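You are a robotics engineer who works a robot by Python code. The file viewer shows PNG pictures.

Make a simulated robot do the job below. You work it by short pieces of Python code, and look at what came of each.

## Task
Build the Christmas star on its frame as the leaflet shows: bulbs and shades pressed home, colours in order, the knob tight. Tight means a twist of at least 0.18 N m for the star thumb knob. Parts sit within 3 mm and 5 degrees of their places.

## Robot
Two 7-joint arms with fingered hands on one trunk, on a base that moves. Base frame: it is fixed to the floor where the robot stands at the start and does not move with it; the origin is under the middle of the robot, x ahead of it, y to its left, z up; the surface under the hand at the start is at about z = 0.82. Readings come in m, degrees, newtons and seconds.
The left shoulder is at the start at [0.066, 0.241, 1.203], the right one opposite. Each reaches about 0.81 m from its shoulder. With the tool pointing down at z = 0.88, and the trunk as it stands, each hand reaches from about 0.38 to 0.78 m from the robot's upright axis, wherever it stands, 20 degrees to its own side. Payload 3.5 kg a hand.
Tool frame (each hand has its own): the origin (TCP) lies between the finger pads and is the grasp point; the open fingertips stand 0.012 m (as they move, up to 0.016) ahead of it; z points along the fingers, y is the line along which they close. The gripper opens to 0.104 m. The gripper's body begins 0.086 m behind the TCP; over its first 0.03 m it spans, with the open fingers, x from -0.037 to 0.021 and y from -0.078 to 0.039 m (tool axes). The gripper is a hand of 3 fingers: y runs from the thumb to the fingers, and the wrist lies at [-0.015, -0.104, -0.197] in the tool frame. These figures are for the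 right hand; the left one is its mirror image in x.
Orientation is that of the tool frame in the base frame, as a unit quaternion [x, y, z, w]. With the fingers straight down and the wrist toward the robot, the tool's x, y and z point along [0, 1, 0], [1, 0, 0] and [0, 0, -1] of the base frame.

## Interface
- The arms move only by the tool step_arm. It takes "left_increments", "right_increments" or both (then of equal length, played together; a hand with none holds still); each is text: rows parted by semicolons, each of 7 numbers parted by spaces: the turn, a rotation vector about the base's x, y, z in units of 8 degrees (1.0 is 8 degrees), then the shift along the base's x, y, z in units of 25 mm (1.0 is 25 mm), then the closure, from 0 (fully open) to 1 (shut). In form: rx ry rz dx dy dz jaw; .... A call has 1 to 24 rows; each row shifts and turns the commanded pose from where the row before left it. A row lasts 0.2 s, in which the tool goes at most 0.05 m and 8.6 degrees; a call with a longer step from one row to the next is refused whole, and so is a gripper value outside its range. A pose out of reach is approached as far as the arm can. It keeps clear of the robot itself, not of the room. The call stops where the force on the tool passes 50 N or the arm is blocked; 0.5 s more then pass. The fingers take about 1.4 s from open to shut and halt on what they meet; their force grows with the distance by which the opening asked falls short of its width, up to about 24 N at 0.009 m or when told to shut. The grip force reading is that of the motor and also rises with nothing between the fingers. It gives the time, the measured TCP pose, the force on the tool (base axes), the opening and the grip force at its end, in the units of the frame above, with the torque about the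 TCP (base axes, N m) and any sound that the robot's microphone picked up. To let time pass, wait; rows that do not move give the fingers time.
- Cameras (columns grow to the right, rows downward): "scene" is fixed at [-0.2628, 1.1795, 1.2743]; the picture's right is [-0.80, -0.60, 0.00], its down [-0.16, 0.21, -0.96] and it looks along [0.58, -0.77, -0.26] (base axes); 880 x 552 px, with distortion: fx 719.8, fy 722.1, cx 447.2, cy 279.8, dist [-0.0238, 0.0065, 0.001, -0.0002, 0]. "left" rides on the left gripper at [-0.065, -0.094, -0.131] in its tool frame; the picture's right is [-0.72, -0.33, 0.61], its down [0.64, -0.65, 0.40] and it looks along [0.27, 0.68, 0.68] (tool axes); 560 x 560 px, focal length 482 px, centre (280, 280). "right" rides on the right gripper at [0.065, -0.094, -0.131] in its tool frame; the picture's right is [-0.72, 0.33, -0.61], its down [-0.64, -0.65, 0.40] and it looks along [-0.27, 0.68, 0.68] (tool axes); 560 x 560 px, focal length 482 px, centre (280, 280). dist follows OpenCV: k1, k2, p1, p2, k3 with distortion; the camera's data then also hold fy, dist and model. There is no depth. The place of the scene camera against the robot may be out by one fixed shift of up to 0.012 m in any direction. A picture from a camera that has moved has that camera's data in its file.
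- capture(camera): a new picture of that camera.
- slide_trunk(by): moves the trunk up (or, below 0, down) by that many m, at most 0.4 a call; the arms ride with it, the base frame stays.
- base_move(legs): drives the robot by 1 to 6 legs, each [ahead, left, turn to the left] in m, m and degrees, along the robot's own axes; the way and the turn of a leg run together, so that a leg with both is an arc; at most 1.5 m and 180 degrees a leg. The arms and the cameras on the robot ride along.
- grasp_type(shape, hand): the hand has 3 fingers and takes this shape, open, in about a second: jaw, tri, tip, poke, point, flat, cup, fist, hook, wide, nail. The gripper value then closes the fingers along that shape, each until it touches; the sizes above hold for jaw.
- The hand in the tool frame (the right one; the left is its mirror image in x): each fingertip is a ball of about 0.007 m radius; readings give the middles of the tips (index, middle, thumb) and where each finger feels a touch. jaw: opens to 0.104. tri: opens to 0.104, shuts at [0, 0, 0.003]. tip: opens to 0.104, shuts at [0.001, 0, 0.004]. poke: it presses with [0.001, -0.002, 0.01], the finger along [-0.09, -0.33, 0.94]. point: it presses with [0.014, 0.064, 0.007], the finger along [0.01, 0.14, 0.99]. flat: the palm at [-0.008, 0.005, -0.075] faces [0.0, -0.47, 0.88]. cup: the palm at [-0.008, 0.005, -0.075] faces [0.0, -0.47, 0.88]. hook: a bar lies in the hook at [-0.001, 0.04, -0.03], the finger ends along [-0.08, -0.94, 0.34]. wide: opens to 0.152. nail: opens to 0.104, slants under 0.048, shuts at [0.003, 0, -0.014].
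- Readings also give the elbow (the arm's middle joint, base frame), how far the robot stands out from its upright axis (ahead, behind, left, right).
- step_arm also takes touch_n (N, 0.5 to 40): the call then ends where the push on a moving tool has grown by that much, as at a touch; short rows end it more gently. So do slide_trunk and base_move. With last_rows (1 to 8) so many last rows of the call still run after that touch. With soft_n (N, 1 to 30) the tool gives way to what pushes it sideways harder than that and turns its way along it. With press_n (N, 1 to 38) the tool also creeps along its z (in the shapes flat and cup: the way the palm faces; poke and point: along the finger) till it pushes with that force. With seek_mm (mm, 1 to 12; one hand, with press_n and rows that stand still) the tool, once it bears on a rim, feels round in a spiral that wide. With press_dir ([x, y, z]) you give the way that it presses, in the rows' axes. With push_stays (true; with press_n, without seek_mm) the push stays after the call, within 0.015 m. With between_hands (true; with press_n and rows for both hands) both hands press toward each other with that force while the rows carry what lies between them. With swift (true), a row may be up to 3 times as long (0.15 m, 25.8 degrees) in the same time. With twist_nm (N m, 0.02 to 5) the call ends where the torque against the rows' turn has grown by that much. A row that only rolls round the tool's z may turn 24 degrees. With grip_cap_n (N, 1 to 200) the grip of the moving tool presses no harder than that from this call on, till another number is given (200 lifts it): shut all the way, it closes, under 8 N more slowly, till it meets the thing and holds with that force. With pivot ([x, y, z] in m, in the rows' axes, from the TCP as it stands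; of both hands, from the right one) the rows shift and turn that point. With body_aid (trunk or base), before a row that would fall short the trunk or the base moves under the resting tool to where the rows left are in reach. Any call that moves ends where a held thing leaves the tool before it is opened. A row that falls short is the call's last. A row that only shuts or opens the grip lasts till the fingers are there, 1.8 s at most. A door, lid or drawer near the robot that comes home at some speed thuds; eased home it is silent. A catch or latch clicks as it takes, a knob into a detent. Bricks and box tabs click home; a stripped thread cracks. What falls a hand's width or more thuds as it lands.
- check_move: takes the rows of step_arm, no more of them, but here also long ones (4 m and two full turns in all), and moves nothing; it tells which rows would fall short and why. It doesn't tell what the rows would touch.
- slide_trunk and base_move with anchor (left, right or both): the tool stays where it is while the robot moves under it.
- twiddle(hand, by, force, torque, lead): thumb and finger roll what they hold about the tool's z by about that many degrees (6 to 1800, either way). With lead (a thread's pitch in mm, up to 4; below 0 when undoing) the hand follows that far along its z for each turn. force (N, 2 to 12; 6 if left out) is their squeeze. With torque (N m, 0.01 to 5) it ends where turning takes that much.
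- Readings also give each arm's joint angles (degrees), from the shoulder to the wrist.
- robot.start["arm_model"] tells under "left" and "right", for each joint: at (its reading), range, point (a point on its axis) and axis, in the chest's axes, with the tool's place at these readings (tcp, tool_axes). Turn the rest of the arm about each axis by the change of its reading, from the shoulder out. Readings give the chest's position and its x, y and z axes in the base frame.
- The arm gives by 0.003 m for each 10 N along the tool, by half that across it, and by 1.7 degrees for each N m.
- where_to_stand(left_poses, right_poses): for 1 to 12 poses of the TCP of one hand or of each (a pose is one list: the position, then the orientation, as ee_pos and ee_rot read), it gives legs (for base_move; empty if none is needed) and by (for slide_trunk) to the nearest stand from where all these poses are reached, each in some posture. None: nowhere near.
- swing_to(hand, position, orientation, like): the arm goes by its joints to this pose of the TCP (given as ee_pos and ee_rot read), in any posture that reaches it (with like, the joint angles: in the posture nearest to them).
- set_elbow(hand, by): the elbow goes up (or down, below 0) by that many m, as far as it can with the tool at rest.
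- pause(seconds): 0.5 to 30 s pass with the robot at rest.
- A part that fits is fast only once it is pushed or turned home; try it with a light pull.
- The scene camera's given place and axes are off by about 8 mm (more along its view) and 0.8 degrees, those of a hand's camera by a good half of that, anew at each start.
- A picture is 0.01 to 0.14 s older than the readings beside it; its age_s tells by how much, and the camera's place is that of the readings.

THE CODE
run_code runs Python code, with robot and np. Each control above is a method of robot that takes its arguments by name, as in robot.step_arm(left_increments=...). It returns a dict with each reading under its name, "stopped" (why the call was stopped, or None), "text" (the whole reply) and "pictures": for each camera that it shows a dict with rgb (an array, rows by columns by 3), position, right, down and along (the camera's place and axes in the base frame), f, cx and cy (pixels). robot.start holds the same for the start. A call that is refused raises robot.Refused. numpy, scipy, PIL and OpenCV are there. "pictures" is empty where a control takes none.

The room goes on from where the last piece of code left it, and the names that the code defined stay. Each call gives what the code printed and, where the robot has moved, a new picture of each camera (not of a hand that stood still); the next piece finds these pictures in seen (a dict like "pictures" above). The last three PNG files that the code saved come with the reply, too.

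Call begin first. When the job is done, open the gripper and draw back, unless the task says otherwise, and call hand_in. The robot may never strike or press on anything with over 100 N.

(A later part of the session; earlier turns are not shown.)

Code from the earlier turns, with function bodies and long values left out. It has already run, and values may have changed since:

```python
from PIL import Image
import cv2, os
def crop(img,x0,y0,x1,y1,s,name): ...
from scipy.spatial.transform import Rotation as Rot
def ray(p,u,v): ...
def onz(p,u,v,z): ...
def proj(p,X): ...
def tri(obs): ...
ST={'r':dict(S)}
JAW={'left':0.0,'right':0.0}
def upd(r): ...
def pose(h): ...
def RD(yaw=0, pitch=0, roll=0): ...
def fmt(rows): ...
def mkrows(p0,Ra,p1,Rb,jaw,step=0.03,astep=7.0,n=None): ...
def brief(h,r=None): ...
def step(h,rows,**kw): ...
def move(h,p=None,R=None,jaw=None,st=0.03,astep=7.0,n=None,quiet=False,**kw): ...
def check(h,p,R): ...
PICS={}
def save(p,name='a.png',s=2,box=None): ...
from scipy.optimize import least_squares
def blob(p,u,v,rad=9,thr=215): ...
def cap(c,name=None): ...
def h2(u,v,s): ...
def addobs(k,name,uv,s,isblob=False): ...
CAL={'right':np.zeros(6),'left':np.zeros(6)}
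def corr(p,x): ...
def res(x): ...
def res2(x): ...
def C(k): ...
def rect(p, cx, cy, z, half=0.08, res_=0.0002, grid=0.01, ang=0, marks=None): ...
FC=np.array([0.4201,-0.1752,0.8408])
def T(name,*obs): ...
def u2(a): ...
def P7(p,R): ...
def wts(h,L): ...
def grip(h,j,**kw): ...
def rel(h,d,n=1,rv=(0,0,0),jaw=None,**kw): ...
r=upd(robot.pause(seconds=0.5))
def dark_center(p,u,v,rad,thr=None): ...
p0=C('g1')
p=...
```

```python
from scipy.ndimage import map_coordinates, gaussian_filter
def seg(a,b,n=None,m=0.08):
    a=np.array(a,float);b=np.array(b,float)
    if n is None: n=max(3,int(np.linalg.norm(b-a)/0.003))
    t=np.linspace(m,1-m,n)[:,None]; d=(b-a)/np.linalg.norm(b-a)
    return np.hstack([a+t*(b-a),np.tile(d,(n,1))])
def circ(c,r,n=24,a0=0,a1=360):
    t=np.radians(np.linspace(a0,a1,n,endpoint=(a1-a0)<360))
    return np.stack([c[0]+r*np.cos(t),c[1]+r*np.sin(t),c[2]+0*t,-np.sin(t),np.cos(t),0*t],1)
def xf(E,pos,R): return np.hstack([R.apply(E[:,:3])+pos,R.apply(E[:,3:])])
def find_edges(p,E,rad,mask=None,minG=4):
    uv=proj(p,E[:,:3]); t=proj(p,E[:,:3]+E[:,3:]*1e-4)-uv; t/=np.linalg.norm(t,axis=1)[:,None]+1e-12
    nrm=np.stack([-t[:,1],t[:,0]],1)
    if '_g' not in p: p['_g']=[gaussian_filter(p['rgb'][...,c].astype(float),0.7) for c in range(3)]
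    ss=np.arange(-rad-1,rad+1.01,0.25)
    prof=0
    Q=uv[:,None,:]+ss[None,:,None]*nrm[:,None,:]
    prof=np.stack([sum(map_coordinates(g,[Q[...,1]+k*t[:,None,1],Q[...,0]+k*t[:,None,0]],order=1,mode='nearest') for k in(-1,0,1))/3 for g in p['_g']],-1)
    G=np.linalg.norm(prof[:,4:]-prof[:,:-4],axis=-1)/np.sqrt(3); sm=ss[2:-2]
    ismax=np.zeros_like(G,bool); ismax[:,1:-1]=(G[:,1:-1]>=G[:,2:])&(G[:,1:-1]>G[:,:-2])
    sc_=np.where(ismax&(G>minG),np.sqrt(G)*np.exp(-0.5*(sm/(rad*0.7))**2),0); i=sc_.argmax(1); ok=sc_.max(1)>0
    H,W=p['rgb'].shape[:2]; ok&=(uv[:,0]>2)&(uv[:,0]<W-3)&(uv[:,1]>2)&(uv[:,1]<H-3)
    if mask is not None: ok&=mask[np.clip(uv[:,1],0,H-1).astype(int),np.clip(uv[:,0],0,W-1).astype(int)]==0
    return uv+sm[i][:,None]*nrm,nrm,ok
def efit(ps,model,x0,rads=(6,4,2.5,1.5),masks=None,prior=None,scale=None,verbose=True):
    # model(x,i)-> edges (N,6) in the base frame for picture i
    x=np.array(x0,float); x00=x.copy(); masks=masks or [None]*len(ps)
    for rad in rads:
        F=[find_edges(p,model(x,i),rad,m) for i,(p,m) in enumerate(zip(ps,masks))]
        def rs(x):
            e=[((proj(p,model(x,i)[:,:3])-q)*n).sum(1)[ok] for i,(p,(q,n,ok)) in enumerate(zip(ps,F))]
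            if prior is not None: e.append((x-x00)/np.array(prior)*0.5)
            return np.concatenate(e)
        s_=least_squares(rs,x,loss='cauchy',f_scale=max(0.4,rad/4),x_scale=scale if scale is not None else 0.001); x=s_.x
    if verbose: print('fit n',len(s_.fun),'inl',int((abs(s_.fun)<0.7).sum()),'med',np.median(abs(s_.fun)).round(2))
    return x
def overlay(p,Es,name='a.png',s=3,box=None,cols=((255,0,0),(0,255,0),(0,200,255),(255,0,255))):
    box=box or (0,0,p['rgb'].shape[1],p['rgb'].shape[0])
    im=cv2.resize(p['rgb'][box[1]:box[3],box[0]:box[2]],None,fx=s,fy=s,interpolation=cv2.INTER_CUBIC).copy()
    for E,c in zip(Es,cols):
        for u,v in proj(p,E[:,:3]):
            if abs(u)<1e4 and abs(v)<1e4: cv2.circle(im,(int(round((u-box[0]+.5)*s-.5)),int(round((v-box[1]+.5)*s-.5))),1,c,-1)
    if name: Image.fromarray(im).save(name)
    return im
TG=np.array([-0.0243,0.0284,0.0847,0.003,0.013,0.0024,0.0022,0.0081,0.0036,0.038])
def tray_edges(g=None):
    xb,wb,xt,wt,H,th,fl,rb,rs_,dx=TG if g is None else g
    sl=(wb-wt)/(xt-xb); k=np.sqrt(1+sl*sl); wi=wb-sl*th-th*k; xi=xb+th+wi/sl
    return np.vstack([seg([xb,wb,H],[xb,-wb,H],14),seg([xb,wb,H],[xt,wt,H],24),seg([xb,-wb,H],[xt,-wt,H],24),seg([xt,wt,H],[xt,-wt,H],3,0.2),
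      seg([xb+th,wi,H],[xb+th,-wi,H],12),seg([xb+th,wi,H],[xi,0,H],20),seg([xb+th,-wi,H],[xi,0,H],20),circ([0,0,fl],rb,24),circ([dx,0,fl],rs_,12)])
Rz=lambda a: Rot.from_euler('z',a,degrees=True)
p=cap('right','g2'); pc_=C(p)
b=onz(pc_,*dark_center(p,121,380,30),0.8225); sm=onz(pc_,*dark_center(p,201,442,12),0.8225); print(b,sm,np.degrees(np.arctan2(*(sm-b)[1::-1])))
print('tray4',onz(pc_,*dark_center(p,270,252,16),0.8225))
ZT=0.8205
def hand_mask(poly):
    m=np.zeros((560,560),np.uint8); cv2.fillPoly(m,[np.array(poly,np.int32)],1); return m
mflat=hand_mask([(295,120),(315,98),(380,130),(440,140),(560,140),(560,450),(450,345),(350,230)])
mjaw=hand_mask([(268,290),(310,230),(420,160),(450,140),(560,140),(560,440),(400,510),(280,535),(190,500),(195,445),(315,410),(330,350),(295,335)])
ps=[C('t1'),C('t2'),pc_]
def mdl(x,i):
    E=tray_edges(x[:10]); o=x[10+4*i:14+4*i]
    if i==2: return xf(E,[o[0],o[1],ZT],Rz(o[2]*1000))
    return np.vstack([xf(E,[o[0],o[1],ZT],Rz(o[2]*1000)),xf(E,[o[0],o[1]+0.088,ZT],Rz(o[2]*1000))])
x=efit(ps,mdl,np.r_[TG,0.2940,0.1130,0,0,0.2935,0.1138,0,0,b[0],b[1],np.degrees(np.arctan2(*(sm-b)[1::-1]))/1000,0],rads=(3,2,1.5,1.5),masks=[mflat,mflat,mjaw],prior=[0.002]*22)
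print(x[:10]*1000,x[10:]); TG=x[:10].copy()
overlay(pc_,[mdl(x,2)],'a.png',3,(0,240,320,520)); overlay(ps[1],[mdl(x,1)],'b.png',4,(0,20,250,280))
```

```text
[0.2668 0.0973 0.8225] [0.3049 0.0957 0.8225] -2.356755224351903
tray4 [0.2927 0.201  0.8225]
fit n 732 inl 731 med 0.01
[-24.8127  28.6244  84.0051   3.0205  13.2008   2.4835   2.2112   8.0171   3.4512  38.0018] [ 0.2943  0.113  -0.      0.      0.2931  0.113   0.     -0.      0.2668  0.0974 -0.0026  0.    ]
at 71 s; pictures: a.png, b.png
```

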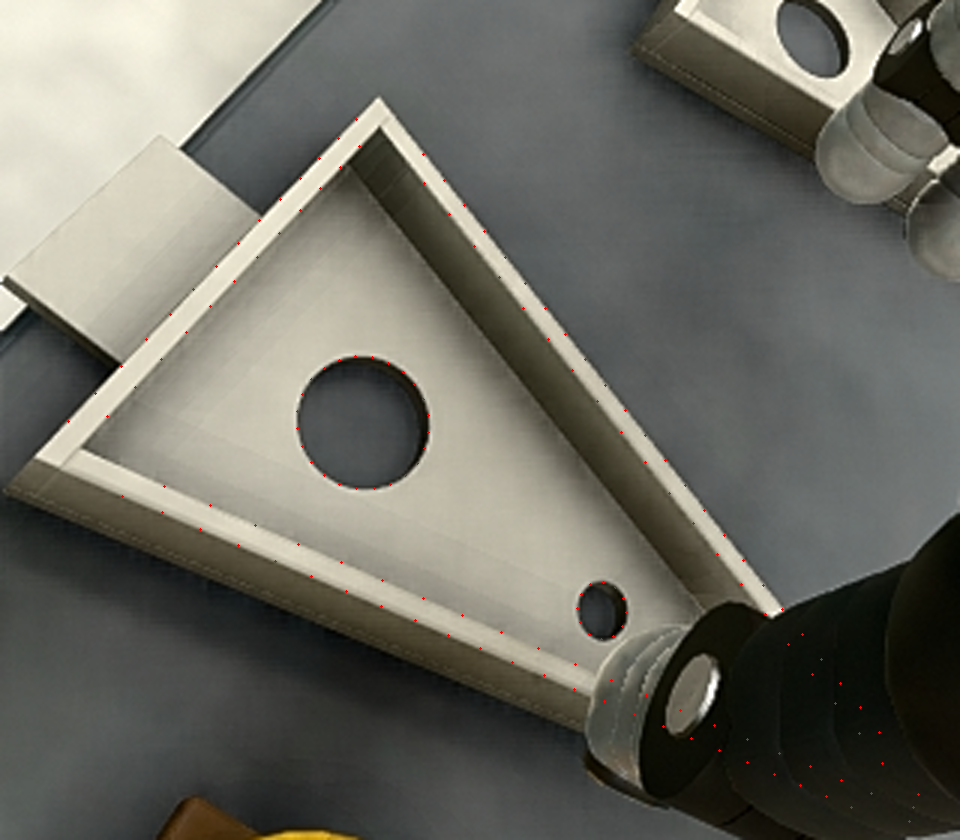

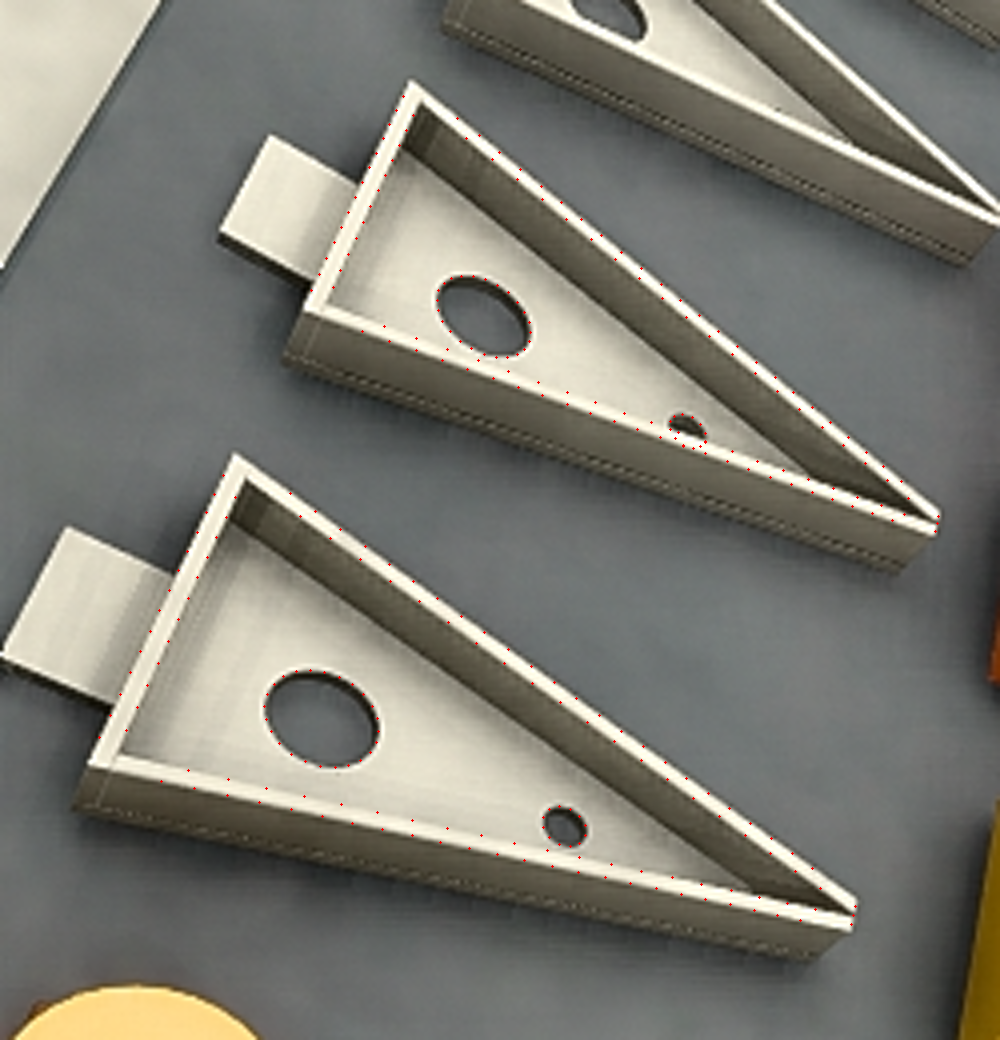

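```python
def wm(x,i): return circ([x[0]+(x[4] if i else 0),x[1]+(x[5] if i else 0),x[2]],x[3],40)
w0=onz(C('t2'),36,299,0.833); print(w0)
xw=efit([C('t2'),C('f8')],wm,[w0[0],w0[1],0.833,0.018,0,0],rads=(5,3,2,1.5),prior=[.005,.005,.005,.005,.0005,.0005]); print(xw)
overlay(C('t2'),[wm(xw,0)],'a.png',6,(0,250,100,360)); overlay(C('f8'),[wm(xw,1)],'b.png',8,(55,50,135,120))
g=np.array([0.2668,0.0974,0])+0.0102*u2(-2.6)+[0,0.001,0]
print(check('right',g+[0,0,0.834],RD(87.4)))
move('right',g+[0,0,0.86],RD(87.4),jaw=0.5)
upd(robot.pause(seconds=0.5)); brief('right')
```

```text
[0.2906 0.0414 0.833 ]
fit n 79 inl 79 med 0.21
[ 0.2901  0.0397  0.8383  0.0169 -0.      0.    ]
every row is in reach
right fingertips at the last pose, as now bent (base frame): [[0.272, 0.136, 0.83], [0.289, 0.135, 0.83], [0.275, 0.059, 0.831]]
right t 71.7 pos [0.2767 0.0969 0.8603] yaw 87.6 z [ 0.006  0.004 -1.   ] F [0.4, 0.2, -0.3] M [-0.02, -0.01, -0.03] gap 0.0499 gf 0.0 stopped None
right t 72.2 pos [0.2767 0.0971 0.8604] yaw 87.6 z [ 0.006  0.004 -1.   ] F [-0.5, -0.6, -0.9] M [0.01, 0.01, -0.01] gap 0.0518 gf 0.0 stopped None
at 72 s; pictures: scene, right, a.png, b.png
```

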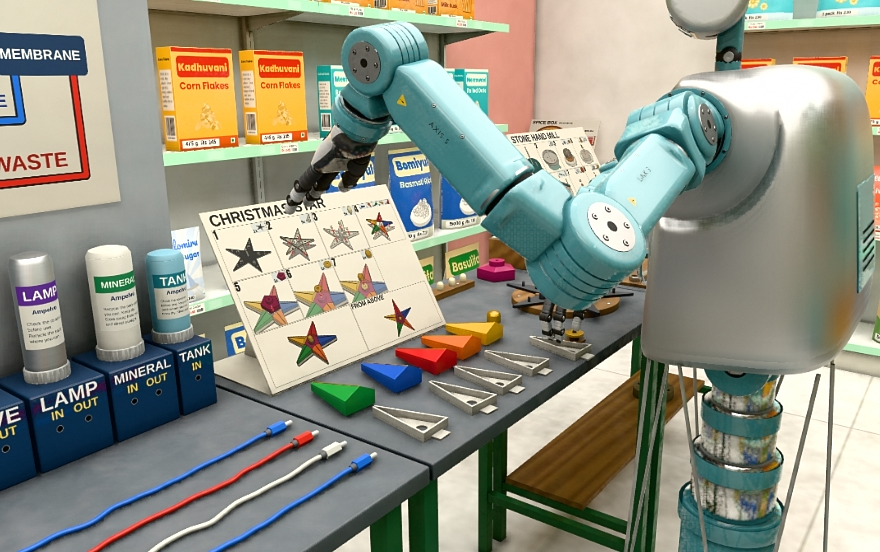

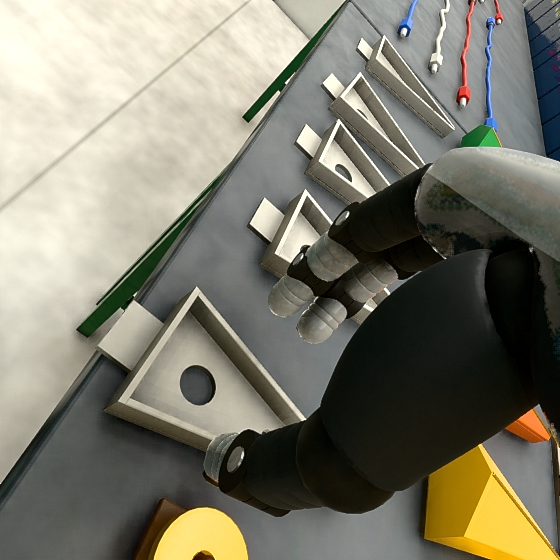

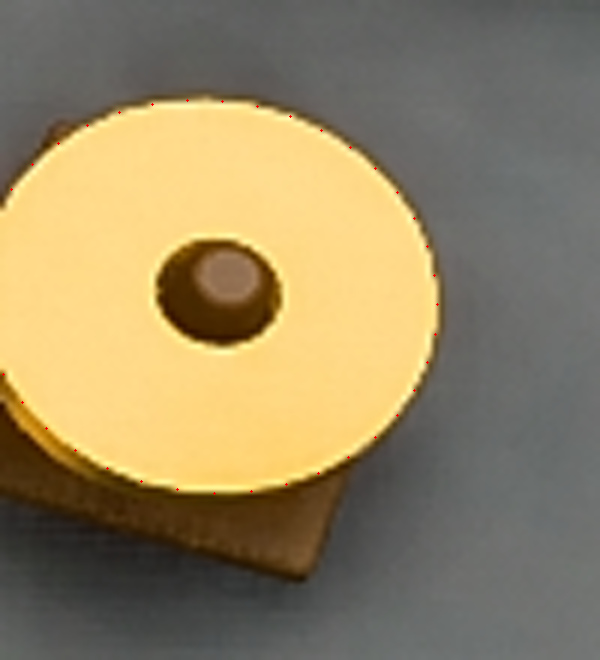

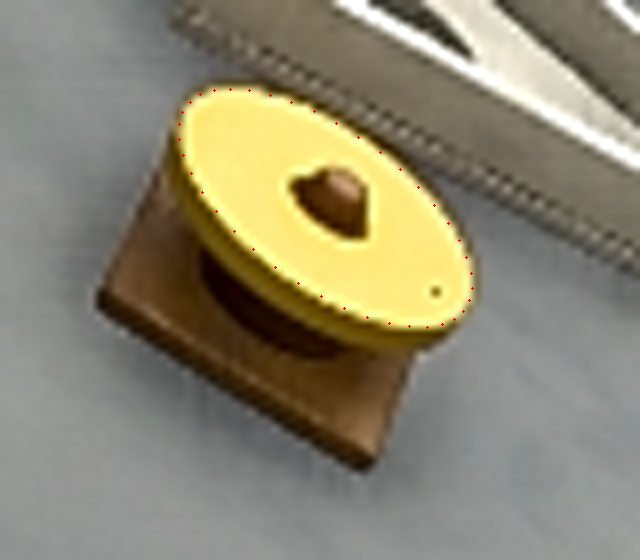

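```python
def fit3(p,E,x,y,z,yaw,mask=None,rads=(6,4,2.5,1.5),name=None,box=None,s=2):
    m=lambda q,i: xf(E,[q[0],q[1],z],Rz(q[2]*1000))
    q=efit([p],m,[x,y,yaw/1000],rads=rads,masks=[mask])
    if name: overlay(p,[m(q,0)],name,s,box)
    return np.array([q[0],q[1],z]),q[2]*1000
def fit6(p,E,pos,R,mask=None,rads=(6,4,2.5,1.5),prior=(.005,.005,.003,.05,.05,.1),name=None,box=None,s=2):
    m=lambda q,i: xf(E,pos+q[:3],Rot.from_rotvec(q[3:])*R)
    q=efit([p],m,np.zeros(6),rads=rads,masks=[mask],prior=prior,scale=[.001]*3+[.02]*3)
    if name: overlay(p,[m(q,0)],name,s,box)
    return pos+q[:3],Rot.from_rotvec(q[3:])*R
# the true camera in the tool frame (mean of the given mounts, with the fitted correction)
Ms=[];Ps=[]
for k in ('f5','f6','f7','f8','g1','g2'):
    p=corr(PICS[k],CAL['right']); t,R=p['tcp']; Ps.append(R.inv().apply(p['position']-t)); Ms.append(R.inv()*Rot.from_matrix(np.array([p['right'],p['down'],p['along']]).T))
print(np.array(Ps))
nomM=np.array([PICS['f1']['tcp'][1].inv().apply(PICS['f1'][a]) for a in ('right','down','along')])
CAMR=Rot.concatenate(Ms).mean(); CAMP=np.array([0.065,-0.094,-0.131])+CAMR.apply(CAL['right'][:3]); print(CAMP,np.mean(Ps,0),CAMR.as_matrix().T)
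def toolcam(p):
    q={k:v for k,v in p.items()}; q['position']=CAMP; q['right'],q['down'],q['along']=CAMR.as_matrix().T; return q
p=cap('right'); pos,yaw=fit3(C(p),tray_edges(),0.2668,0.0974,ZT,-2.6,mjaw); print(pos,yaw)
r=rel('right',[0,0.0005,-0.026],n=10,touch_n=2.0); brief('right'); print(r.get('right_touch'))
```

```text
[[ 0.0625 -0.0933 -0.1289]
 [ 0.062  -0.0937 -0.1273]
 [ 0.0633 -0.0937 -0.127 ]
 [ 0.0631 -0.0933 -0.1268]
 [ 0.064  -0.0938 -0.1265]
 [ 0.0643 -0.0931 -0.127 ]]
[ 0.063  -0.0931 -0.1274] [ 0.0632 -0.0935 -0.1272] [[-0.7195  0.327  -0.6127]
 [-0.641  -0.6523  0.4045]
 [-0.2674  0.6837  0.679 ]]
fit n 91 inl 88 med 0.23
[0.2681 0.0989 0.8205] -2.4266105569914425
right t 74.5 pos [0.2761 0.0984 0.834 ] yaw 87.7 z [ 0.004  0.004 -1.   ] F [-0.3, -0.3, 0.2] M [-0.01, -0.02, 0.01] gap 0.0517 gf 0.1 stopped None
None
at 75 s; pictures: scene, right
```

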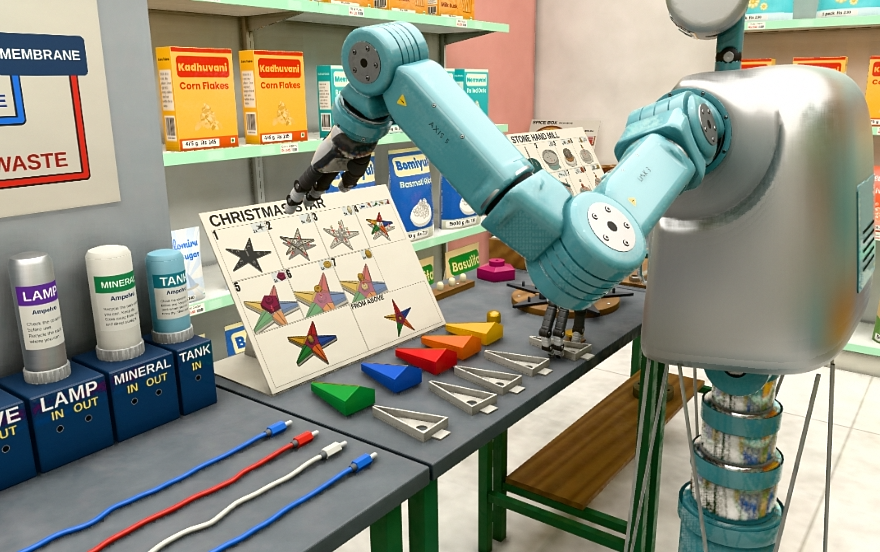

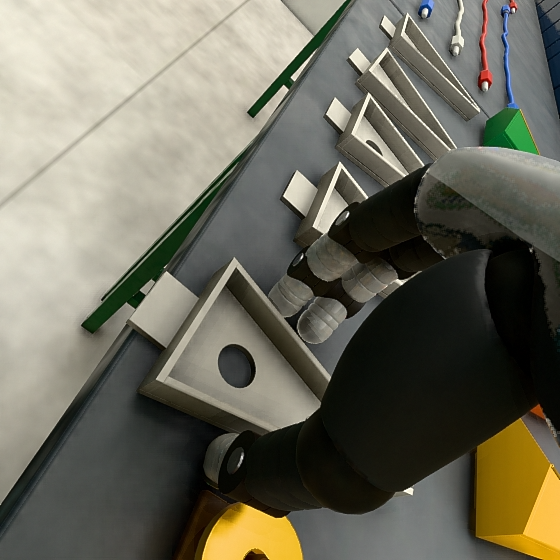

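```python
r=grip('right',1.0,grip_cap_n=8); brief('right'); print(r['right_fingertips'],r.get('right_touch'))
p=cap('right'); save(p,'a.png',2)
r=rel('right',[0,0,0.03],n=4); brief('right'); print(r['right_fingertips'],r.get('right_touch'))
```

```text
right t 75.6 pos [0.2761 0.0985 0.8341] yaw 87.7 z [ 0.006  0.004 -1.   ] F [-0.4, 0.9, -0.5] M [-0.01, 0.0, 0.02] gap 0.0371 gf 3.9 stopped None
[[0.0057, 0.0264, 0.0038], [-0.011, 0.0215, 0.0039], [-0.0002, -0.0305, 0.0033]] [[0.0071, 0.0205, 0.0044], [-0.0101, 0.0155, 0.004], [0.002, -0.0241, 0.0031]]
right t 76.9 pos [0.2756 0.0989 0.8637] yaw 87.6 z [ 0.006  0.002 -1.   ] F [-0.2, -0.5, -1.1] M [0.0, -0.01, -0.02] gap 0.0347 gf 7.9 stopped None
[[0.0071, 0.0247, 0.0036], [-0.0112, 0.0224, 0.004], [0.0004, -0.0286, 0.0025]] [[0.0071, 0.0205, 0.0037], [-0.0098, 0.0158, 0.0045], [0.001, -0.0228, 0.0035]]
at 77 s; pictures: scene, right, a.png
```

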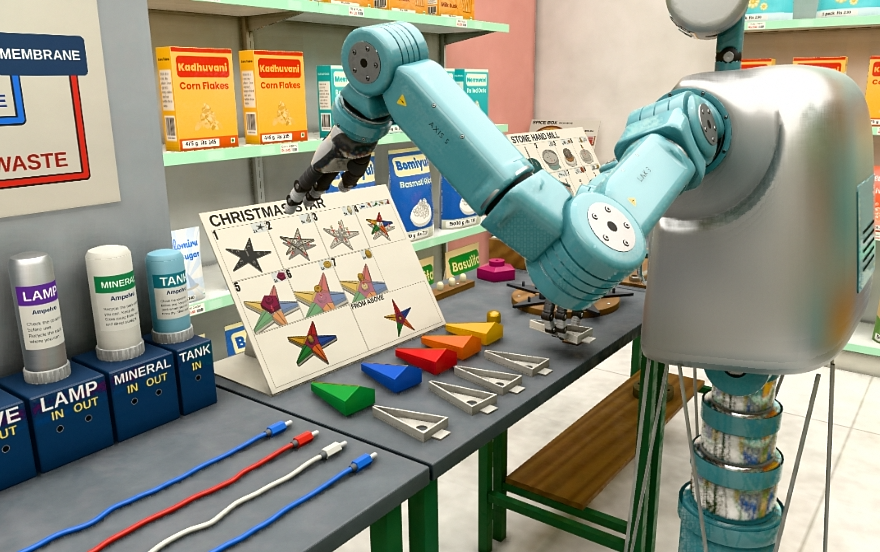

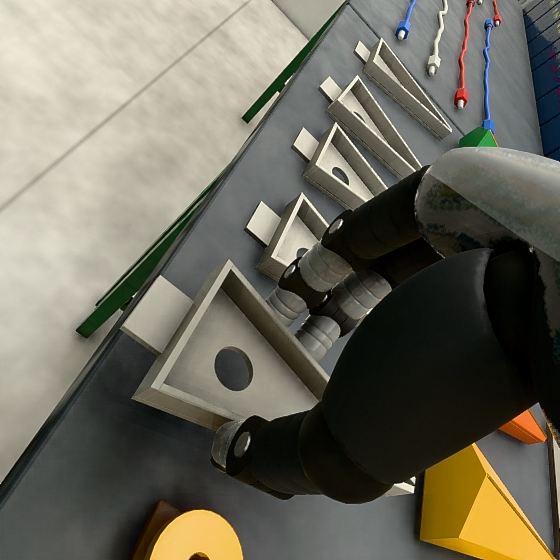

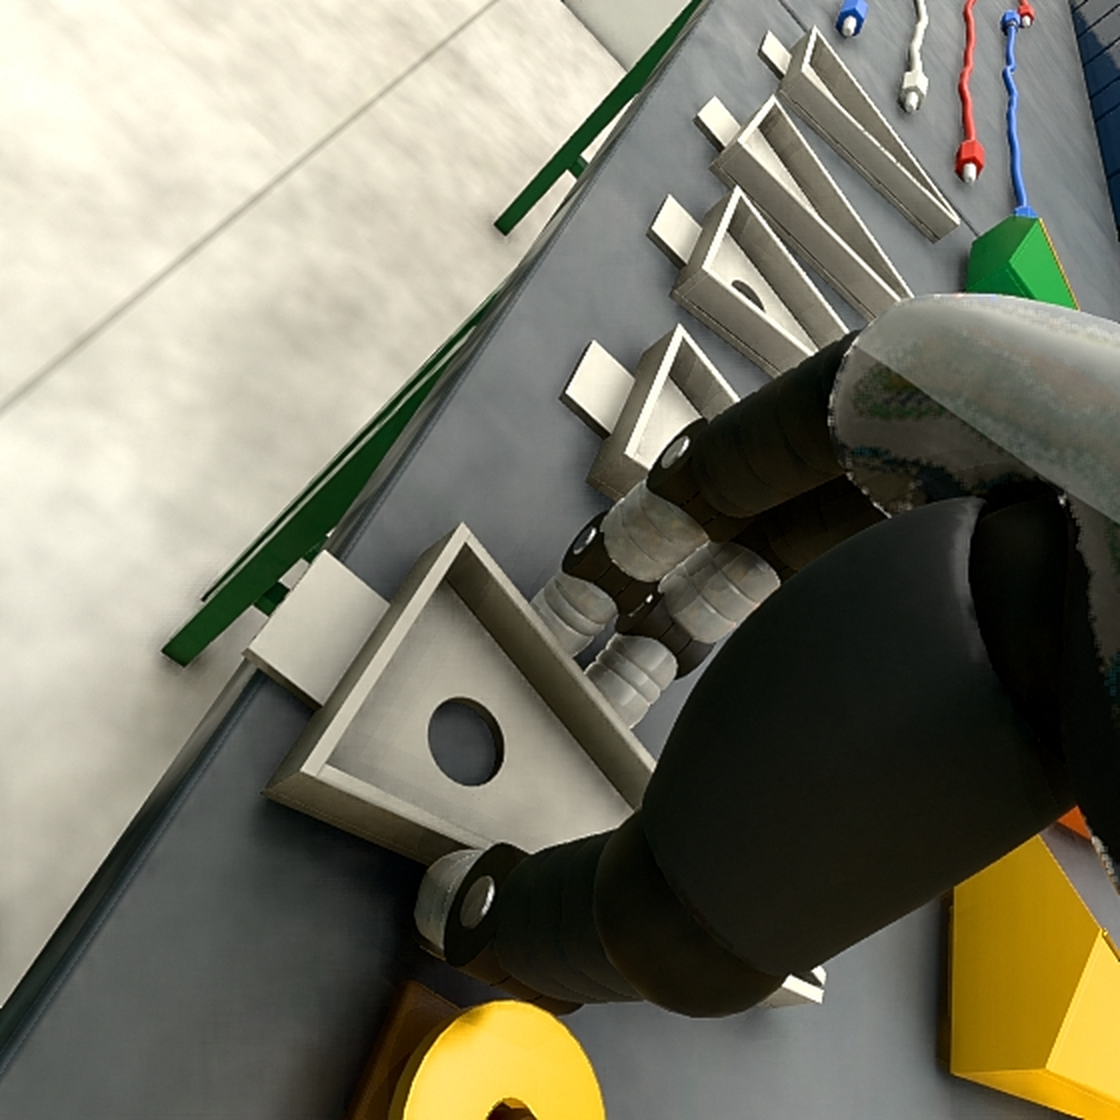

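```python
mthumb=hand_mask([(203,430),(240,412),(300,408),(317,400),(330,355),(367,297),(450,250),(560,240),(560,445),(400,487),(385,500),(360,512),(290,507),(215,482)])
def tray_full():
    xb,wb,xt,wt,H,th,fl,rb,rs_,dx=TG; xtab=xb-0.0155
    return np.vstack([tray_edges(),seg([xtab,.012,fl],[xtab,-.012,fl],8),seg([xtab,.012,fl],[xb-.004,.012,fl],4),seg([xtab,-.012,0],[xb,-.012,0],4),seg([xb,-wb,0],[xt,-wt,0],24)])
p=cap('right'); 
Rn=RD(90).inv()
hp,hR=fit6(toolcam(p),tray_full(),np.array([0.009,-0.001,0.0135]),Rn,mthumb,rads=(8,5,3,2,1.5),name='a.png',box=(100,240,440,520),s=3)
print(hp,(Rn.inv()*hR).as_rotvec(degrees=True))
def arm_pose(a,r_=0.0655,z=0): return FC+r_*u2(a)+[0,0,z],Rz(a)
def tool_for(pos,R,hp,hR):
    Rt=R*hR.inv(); return pos-Rt.apply(hp),Rt
for a in (0,-72,-144):
    pt,Rt=tool_for(*arm_pose(a,z=0.03),hp,hR); print(a,pt,check('right',pt,Rt).split('\n')[0])
```

```text
fit n 110 inl 103 med 0.19
[ 0.0093 -0.0023  0.0131] [ 0.4877 -0.5373  1.1556]
0 [ 0.495  -0.173   0.8838] every row is in reach
-72 [ 0.4454 -0.2458  0.8838] every row is in reach
-144 [ 0.3608 -0.221   0.8838] right hand would fall short: row 1, 2, 3, 4, 5, 6, 7, 8 (row 1: the arm would meet the robot's body; short by 0.034 m and 15.0 degrees; another posture of the arm reaches the last pose; with body_aid the robot looks for a place from which the rows are in reach)
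at 77 s; pictures: scene, a.png
```

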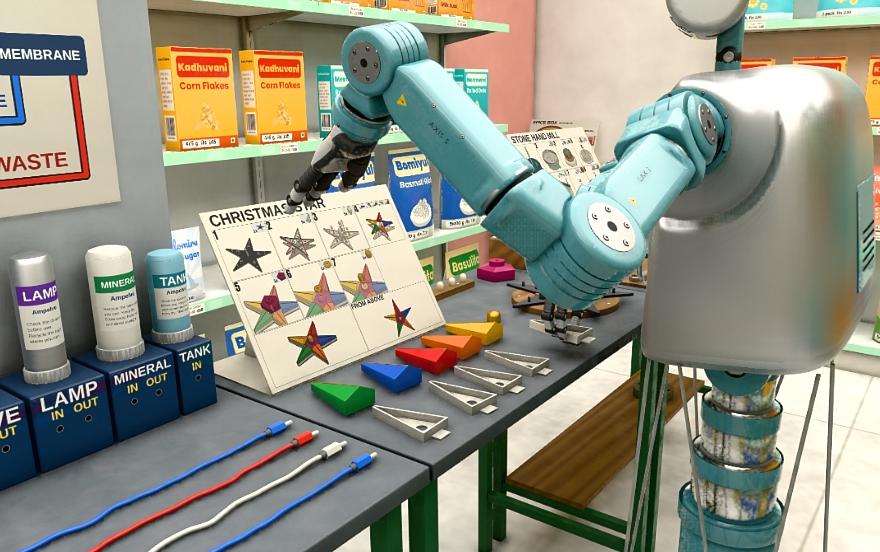

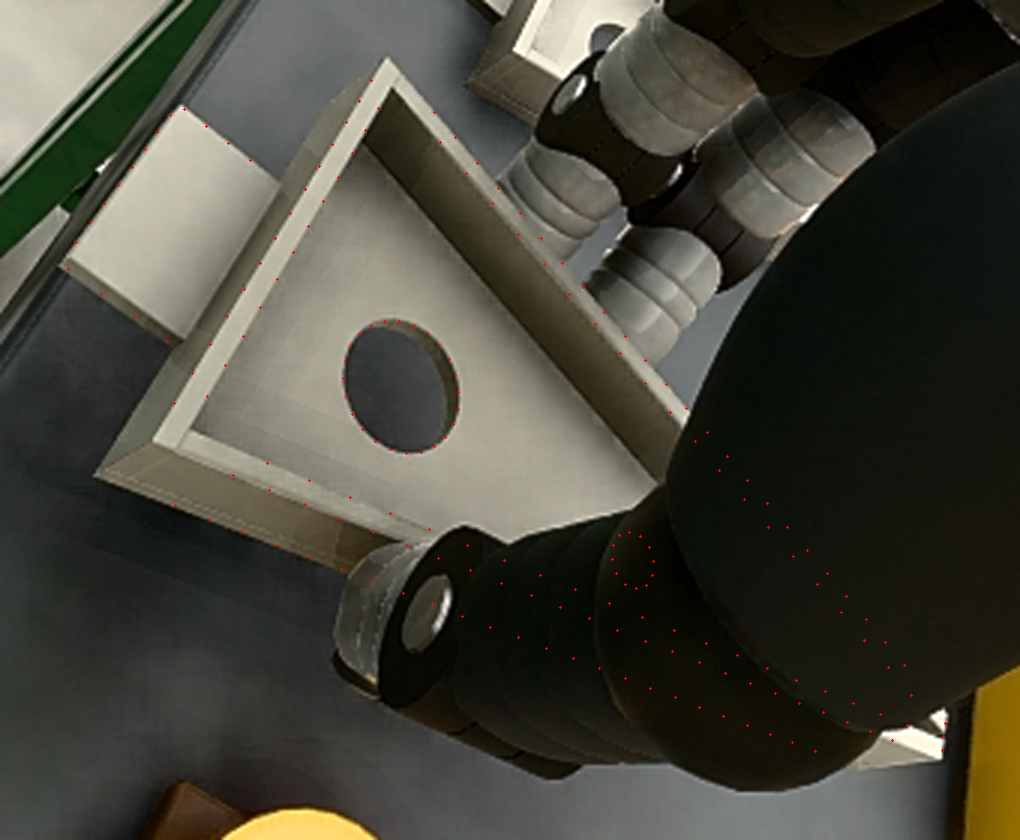

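```python
FG=np.array([0.04045,0.0294,0.1455,0.003,0.0655,0.0105,0.0055,0.0065,0.1035,0.010,0.002])
def frame_edges(g=None,arms=range(5),parts='osp'):
    a0,w0,a1,w1,rs_,hs,ri,ro,rp,hp_,rpt=FG if g is None else g
    L=[]
    if 'o' in parts: L+=[seg([a0,w0,0],[a1,w1,0],20,0.12),seg([a0,-w0,0],[a1,-w1,0],20,0.12),seg([a1,w1,0],[a1,-w1,0],2,.3)]
    if 's' in parts: L+=[circ([rs_,0,hs],ri,12),circ([rs_,0,hs],ro,12)]
    if 'p' in parts: L+=[circ([rp,0,hp_],rpt,6)]
    E=np.vstack(L)
    return np.vstack([xf(E,np.zeros(3),Rz(72*i)) for i in arms])
ks=['f1','f2','f3','f4','f6','f7','f8']; ps=[C(k) for k in ks]
mdl=lambda x,i: xf(frame_edges(x[:11]),x[11:14],Rz(x[14]*1000))
x=efit(ps,mdl,np.r_[FG,FC,0],rads=(2.5,2,1.5,1.2),masks=[mflat]*len(ps),prior=[0.002]*15)
print(x[:11]*1000,x[11:])
overlay(ps[2],[mdl(x,2)],'a.png',4,(0,130,270,400))
pt,Rt=tool_for(*arm_pose(0,z=0.03),hp,hR)
move('right',[0.29,0.09,0.945],RD(90))
move('right',[pt[0],pt[1],0.945],Rt)
move('right',pt,Rt,st=0.015)
```

```text
fit n 2360 inl 2017 med 0.3
[ 40.4542  29.4321 145.97     2.9239  65.7504  11.4975   5.8754   5.9087 103.9176   9.8977   1.4924] [ 0.42   -0.1751  0.8407  0.    ]
right t 78.0 pos [0.292  0.0919 0.949 ] yaw 90.0 z [ 0.  0. -1.] F [0.2, -0.6, 0.4] M [0.02, 0.0, 0.0] gap 0.0362 gf 7.9 stopped None
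right t 80.9 pos [ 0.4943 -0.1752  0.9419] yaw 88.7 z [-0.006 -0.012 -1.   ] F [-0.3, -0.2, -0.1] M [0.0, -0.02, 0.02] gap 0.0362 gf 8.2 stopped None
right t 82.1 pos [ 0.4937 -0.172   0.882 ] yaw 88.7 z [-0.014 -0.008 -1.   ] F [0.3, 0.5, 1.0] M [-0.02, 0.03, -0.01] gap 0.0362 gf 8.1 stopped None
at 82 s; pictures: scene, right, a.png
```

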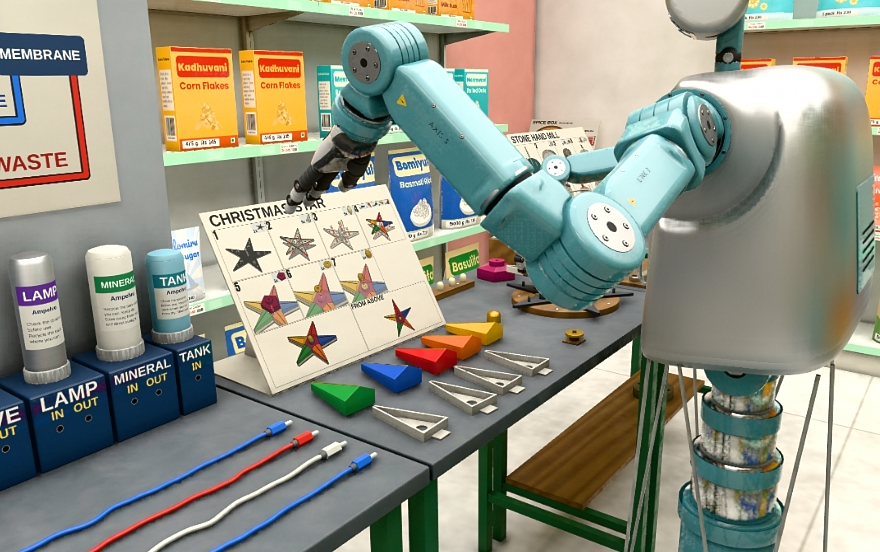

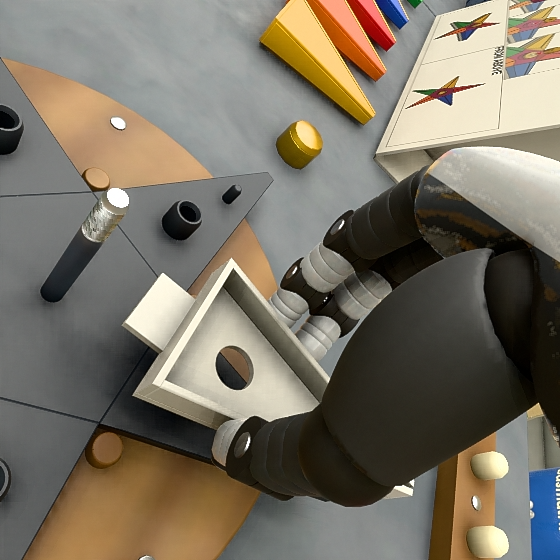

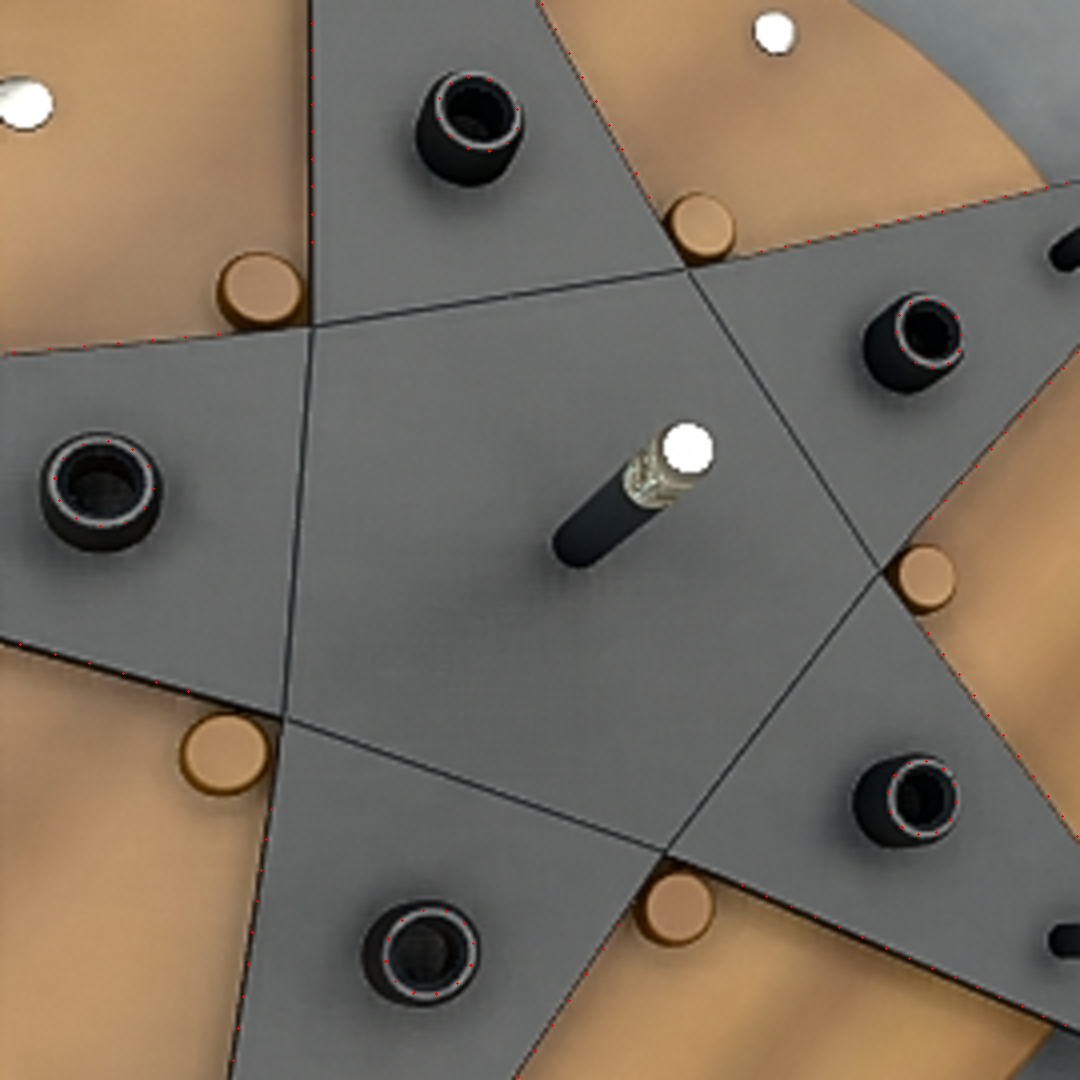

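```python
FG=np.array([0.04045,0.0294,0.146,0.003,0.066,0.0118,0.0057,0.0066,0.104,0.010,0.0015]); FC=np.array([0.4200,-0.1751,0.8407]); FY=0.0
def arm_pose(a,r_=0.066,z=0): return FC+r_*u2(a+FY)+[0,0,z],Rz(a+FY)
def frame_model(placed=()):
    L=[circ([0,0,0.0643],0.004,16)]
    for i in range(5):
        a=(72*i+180)%360-180
        if a in placed:
            E=np.vstack([xf(tray_edges()[:97],[0.066,0,0],Rz(0))])
        else:
            E=np.vstack([frame_edges(arms=[0],parts='os'),seg([FG[0],FG[1],0],[FG[0],-FG[1],0],12)])
        L.append(xf(E,np.zeros(3),Rz(a)))
    return np.vstack(L)
def poly_mask(pc,pts,base=None,dil=4):
    m=np.zeros((560,560),np.uint8) if base is None else base.copy()
    for P in pts:
        uv=proj(pc,P); cv2.fillConvexPoly(m,cv2.convexHull(uv.astype(np.int32)),1)
    return cv2.dilate(m,np.ones((2*dil+1,2*dil+1),np.uint8))
mfing=hand_mask([(262,300),(300,245),(335,210),(420,160),(450,140),(560,140),(560,440),(400,500),(360,512),(290,507),(205,482),(203,430),(320,400),(300,360)])
def tray_hull():
    xb,wb,xt,wt,H=TG[:5]; xtab=xb-0.0155
    return [np.array([[x,y,z] for x,y in((xb,wb),(xb,-wb),(xt,wt),(xt,-wt)) for z in(0,H)]),np.array([[x,y,z] for x in(xb,xtab) for y in(.012,-.012) for z in (0,.0022)])]
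def align_tray(a,placed,name='a.png'):
    global hp,hR
    upd(robot.pause(seconds=0.5)); p=cap('right'); tc=toolcam(p); t,R=pose('right')
    hp,hR=fit6(tc,tray_full(),hp,hR,mthumb,rads=(4,2.5,1.5))
    m=poly_mask(tc,[hR.apply(P)+hp for P in tray_hull()],mfing)
    # frame in the tool frame
    fp0=R.inv().apply(FC-t); fR0=R.inv()*Rz(FY); E=frame_model(placed)
    fp,fR=fit6(tc,E,fp0,fR0,m,rads=(6,4,2.5,1.5),prior=(.002,.002,.001,.002,.002,.01))
    overlay(tc,[xf(tray_full(),hp,hR),xf(E,fp,fR)],name,2)
    # tray in the frame's axes
    tp=fR.inv().apply(hp-fp); tR=fR.inv()*hR
    e=Rz(-a).apply(tp-0.066*u2(a)); er=(Rz(-a)*tR).as_rotvec(degrees=True)
    print('frame by readings',t+R.apply(fp),(R*fR).as_rotvec(degrees=True).round(2))
    print('tray off (radial, side, up) mm',(e*1000).round(2),'deg',er.round(2))
    return e,er
e,er=align_tray(0,())
```

```text
fit n 109 inl 97 med 0.15
fit n 153 inl 112 med 0.34
frame by readings [ 0.4195 -0.1738  0.8386] [ 0.1   0.08 -0.11]
tray off (radial, side, up) mm [-1.16  0.54 30.3 ] deg [-0.36  0.45 -0.99]
at 83 s; pictures: scene, a.png
```

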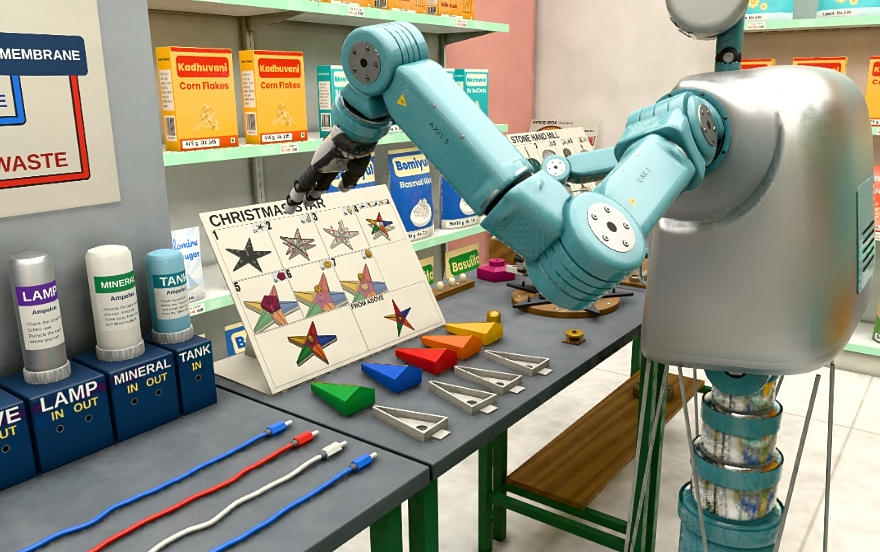

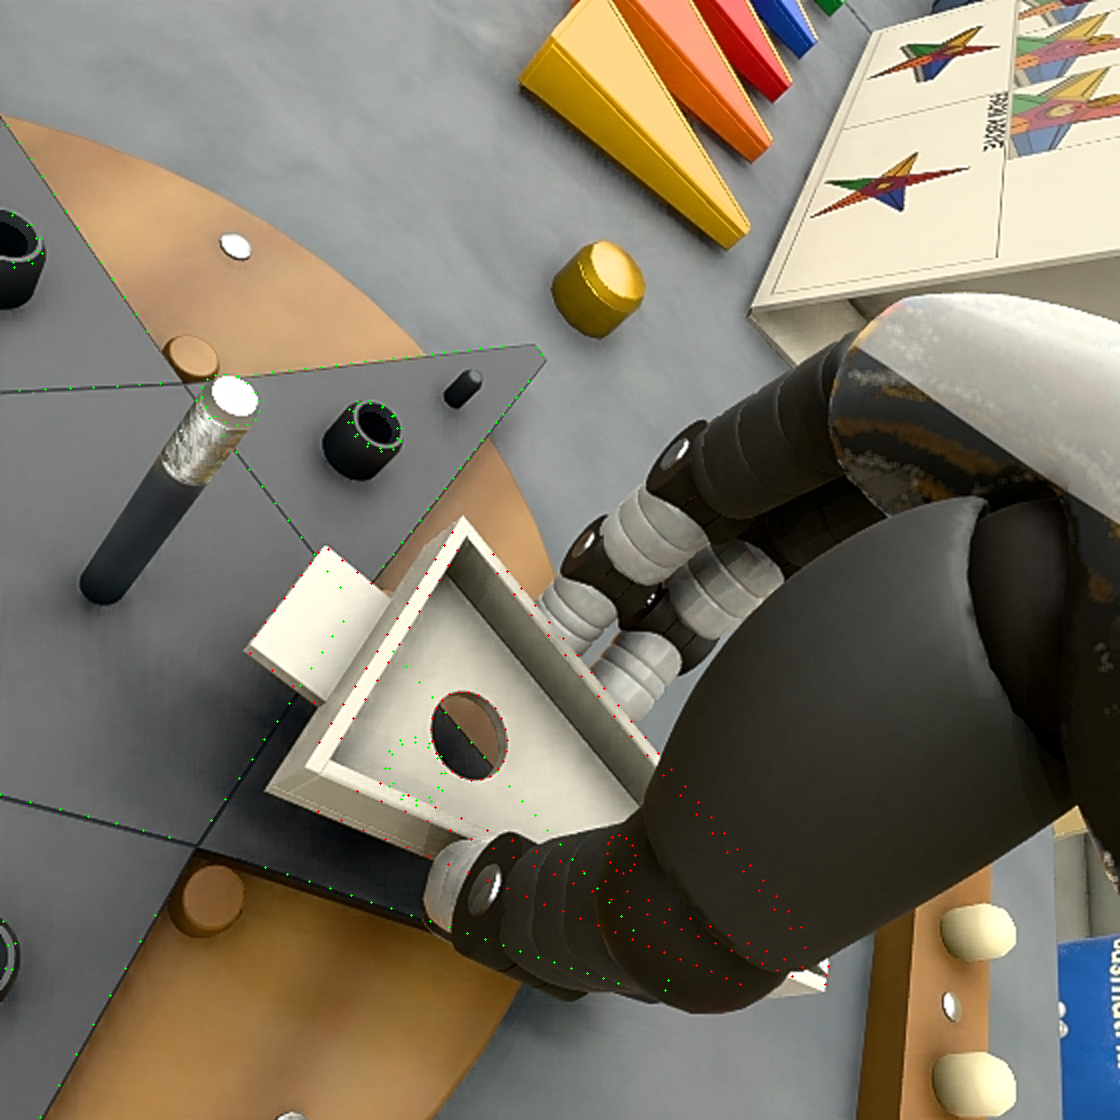

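```python
def correct(a,e,er,z,tilt=0.7,**kw):
    # shift and turn the held part (pivot at its origin) so that it is z above its place
    t,R=pose('right'); piv=R.apply(hp)
    rv=-Rz(a).apply(np.array(er)*[tilt,tilt,1]); d=Rz(a).apply(-e+[0,0,z])
    dR=Rot.from_rotvec(rv,degrees=True); d=d+piv-dR.apply(piv)
    n=max(2,int(np.ceil(np.linalg.norm(d)/0.005)))
    return rel('right',d,n=n,rv=rv,**kw)
correct(0,e,er,0.016)
e,er=align_tray(0,())
```

```text
fit n 110 inl 97 med 0.16
fit n 156 inl 119 med 0.3
frame by readings [ 0.42   -0.1742  0.8392] [0.2  0.74 0.01]
tray off (radial, side, up) mm [ 0.64  0.52 17.65] deg [-0.21 -0.44 -0.13]
at 84 s; pictures: scene, right, a.png
```

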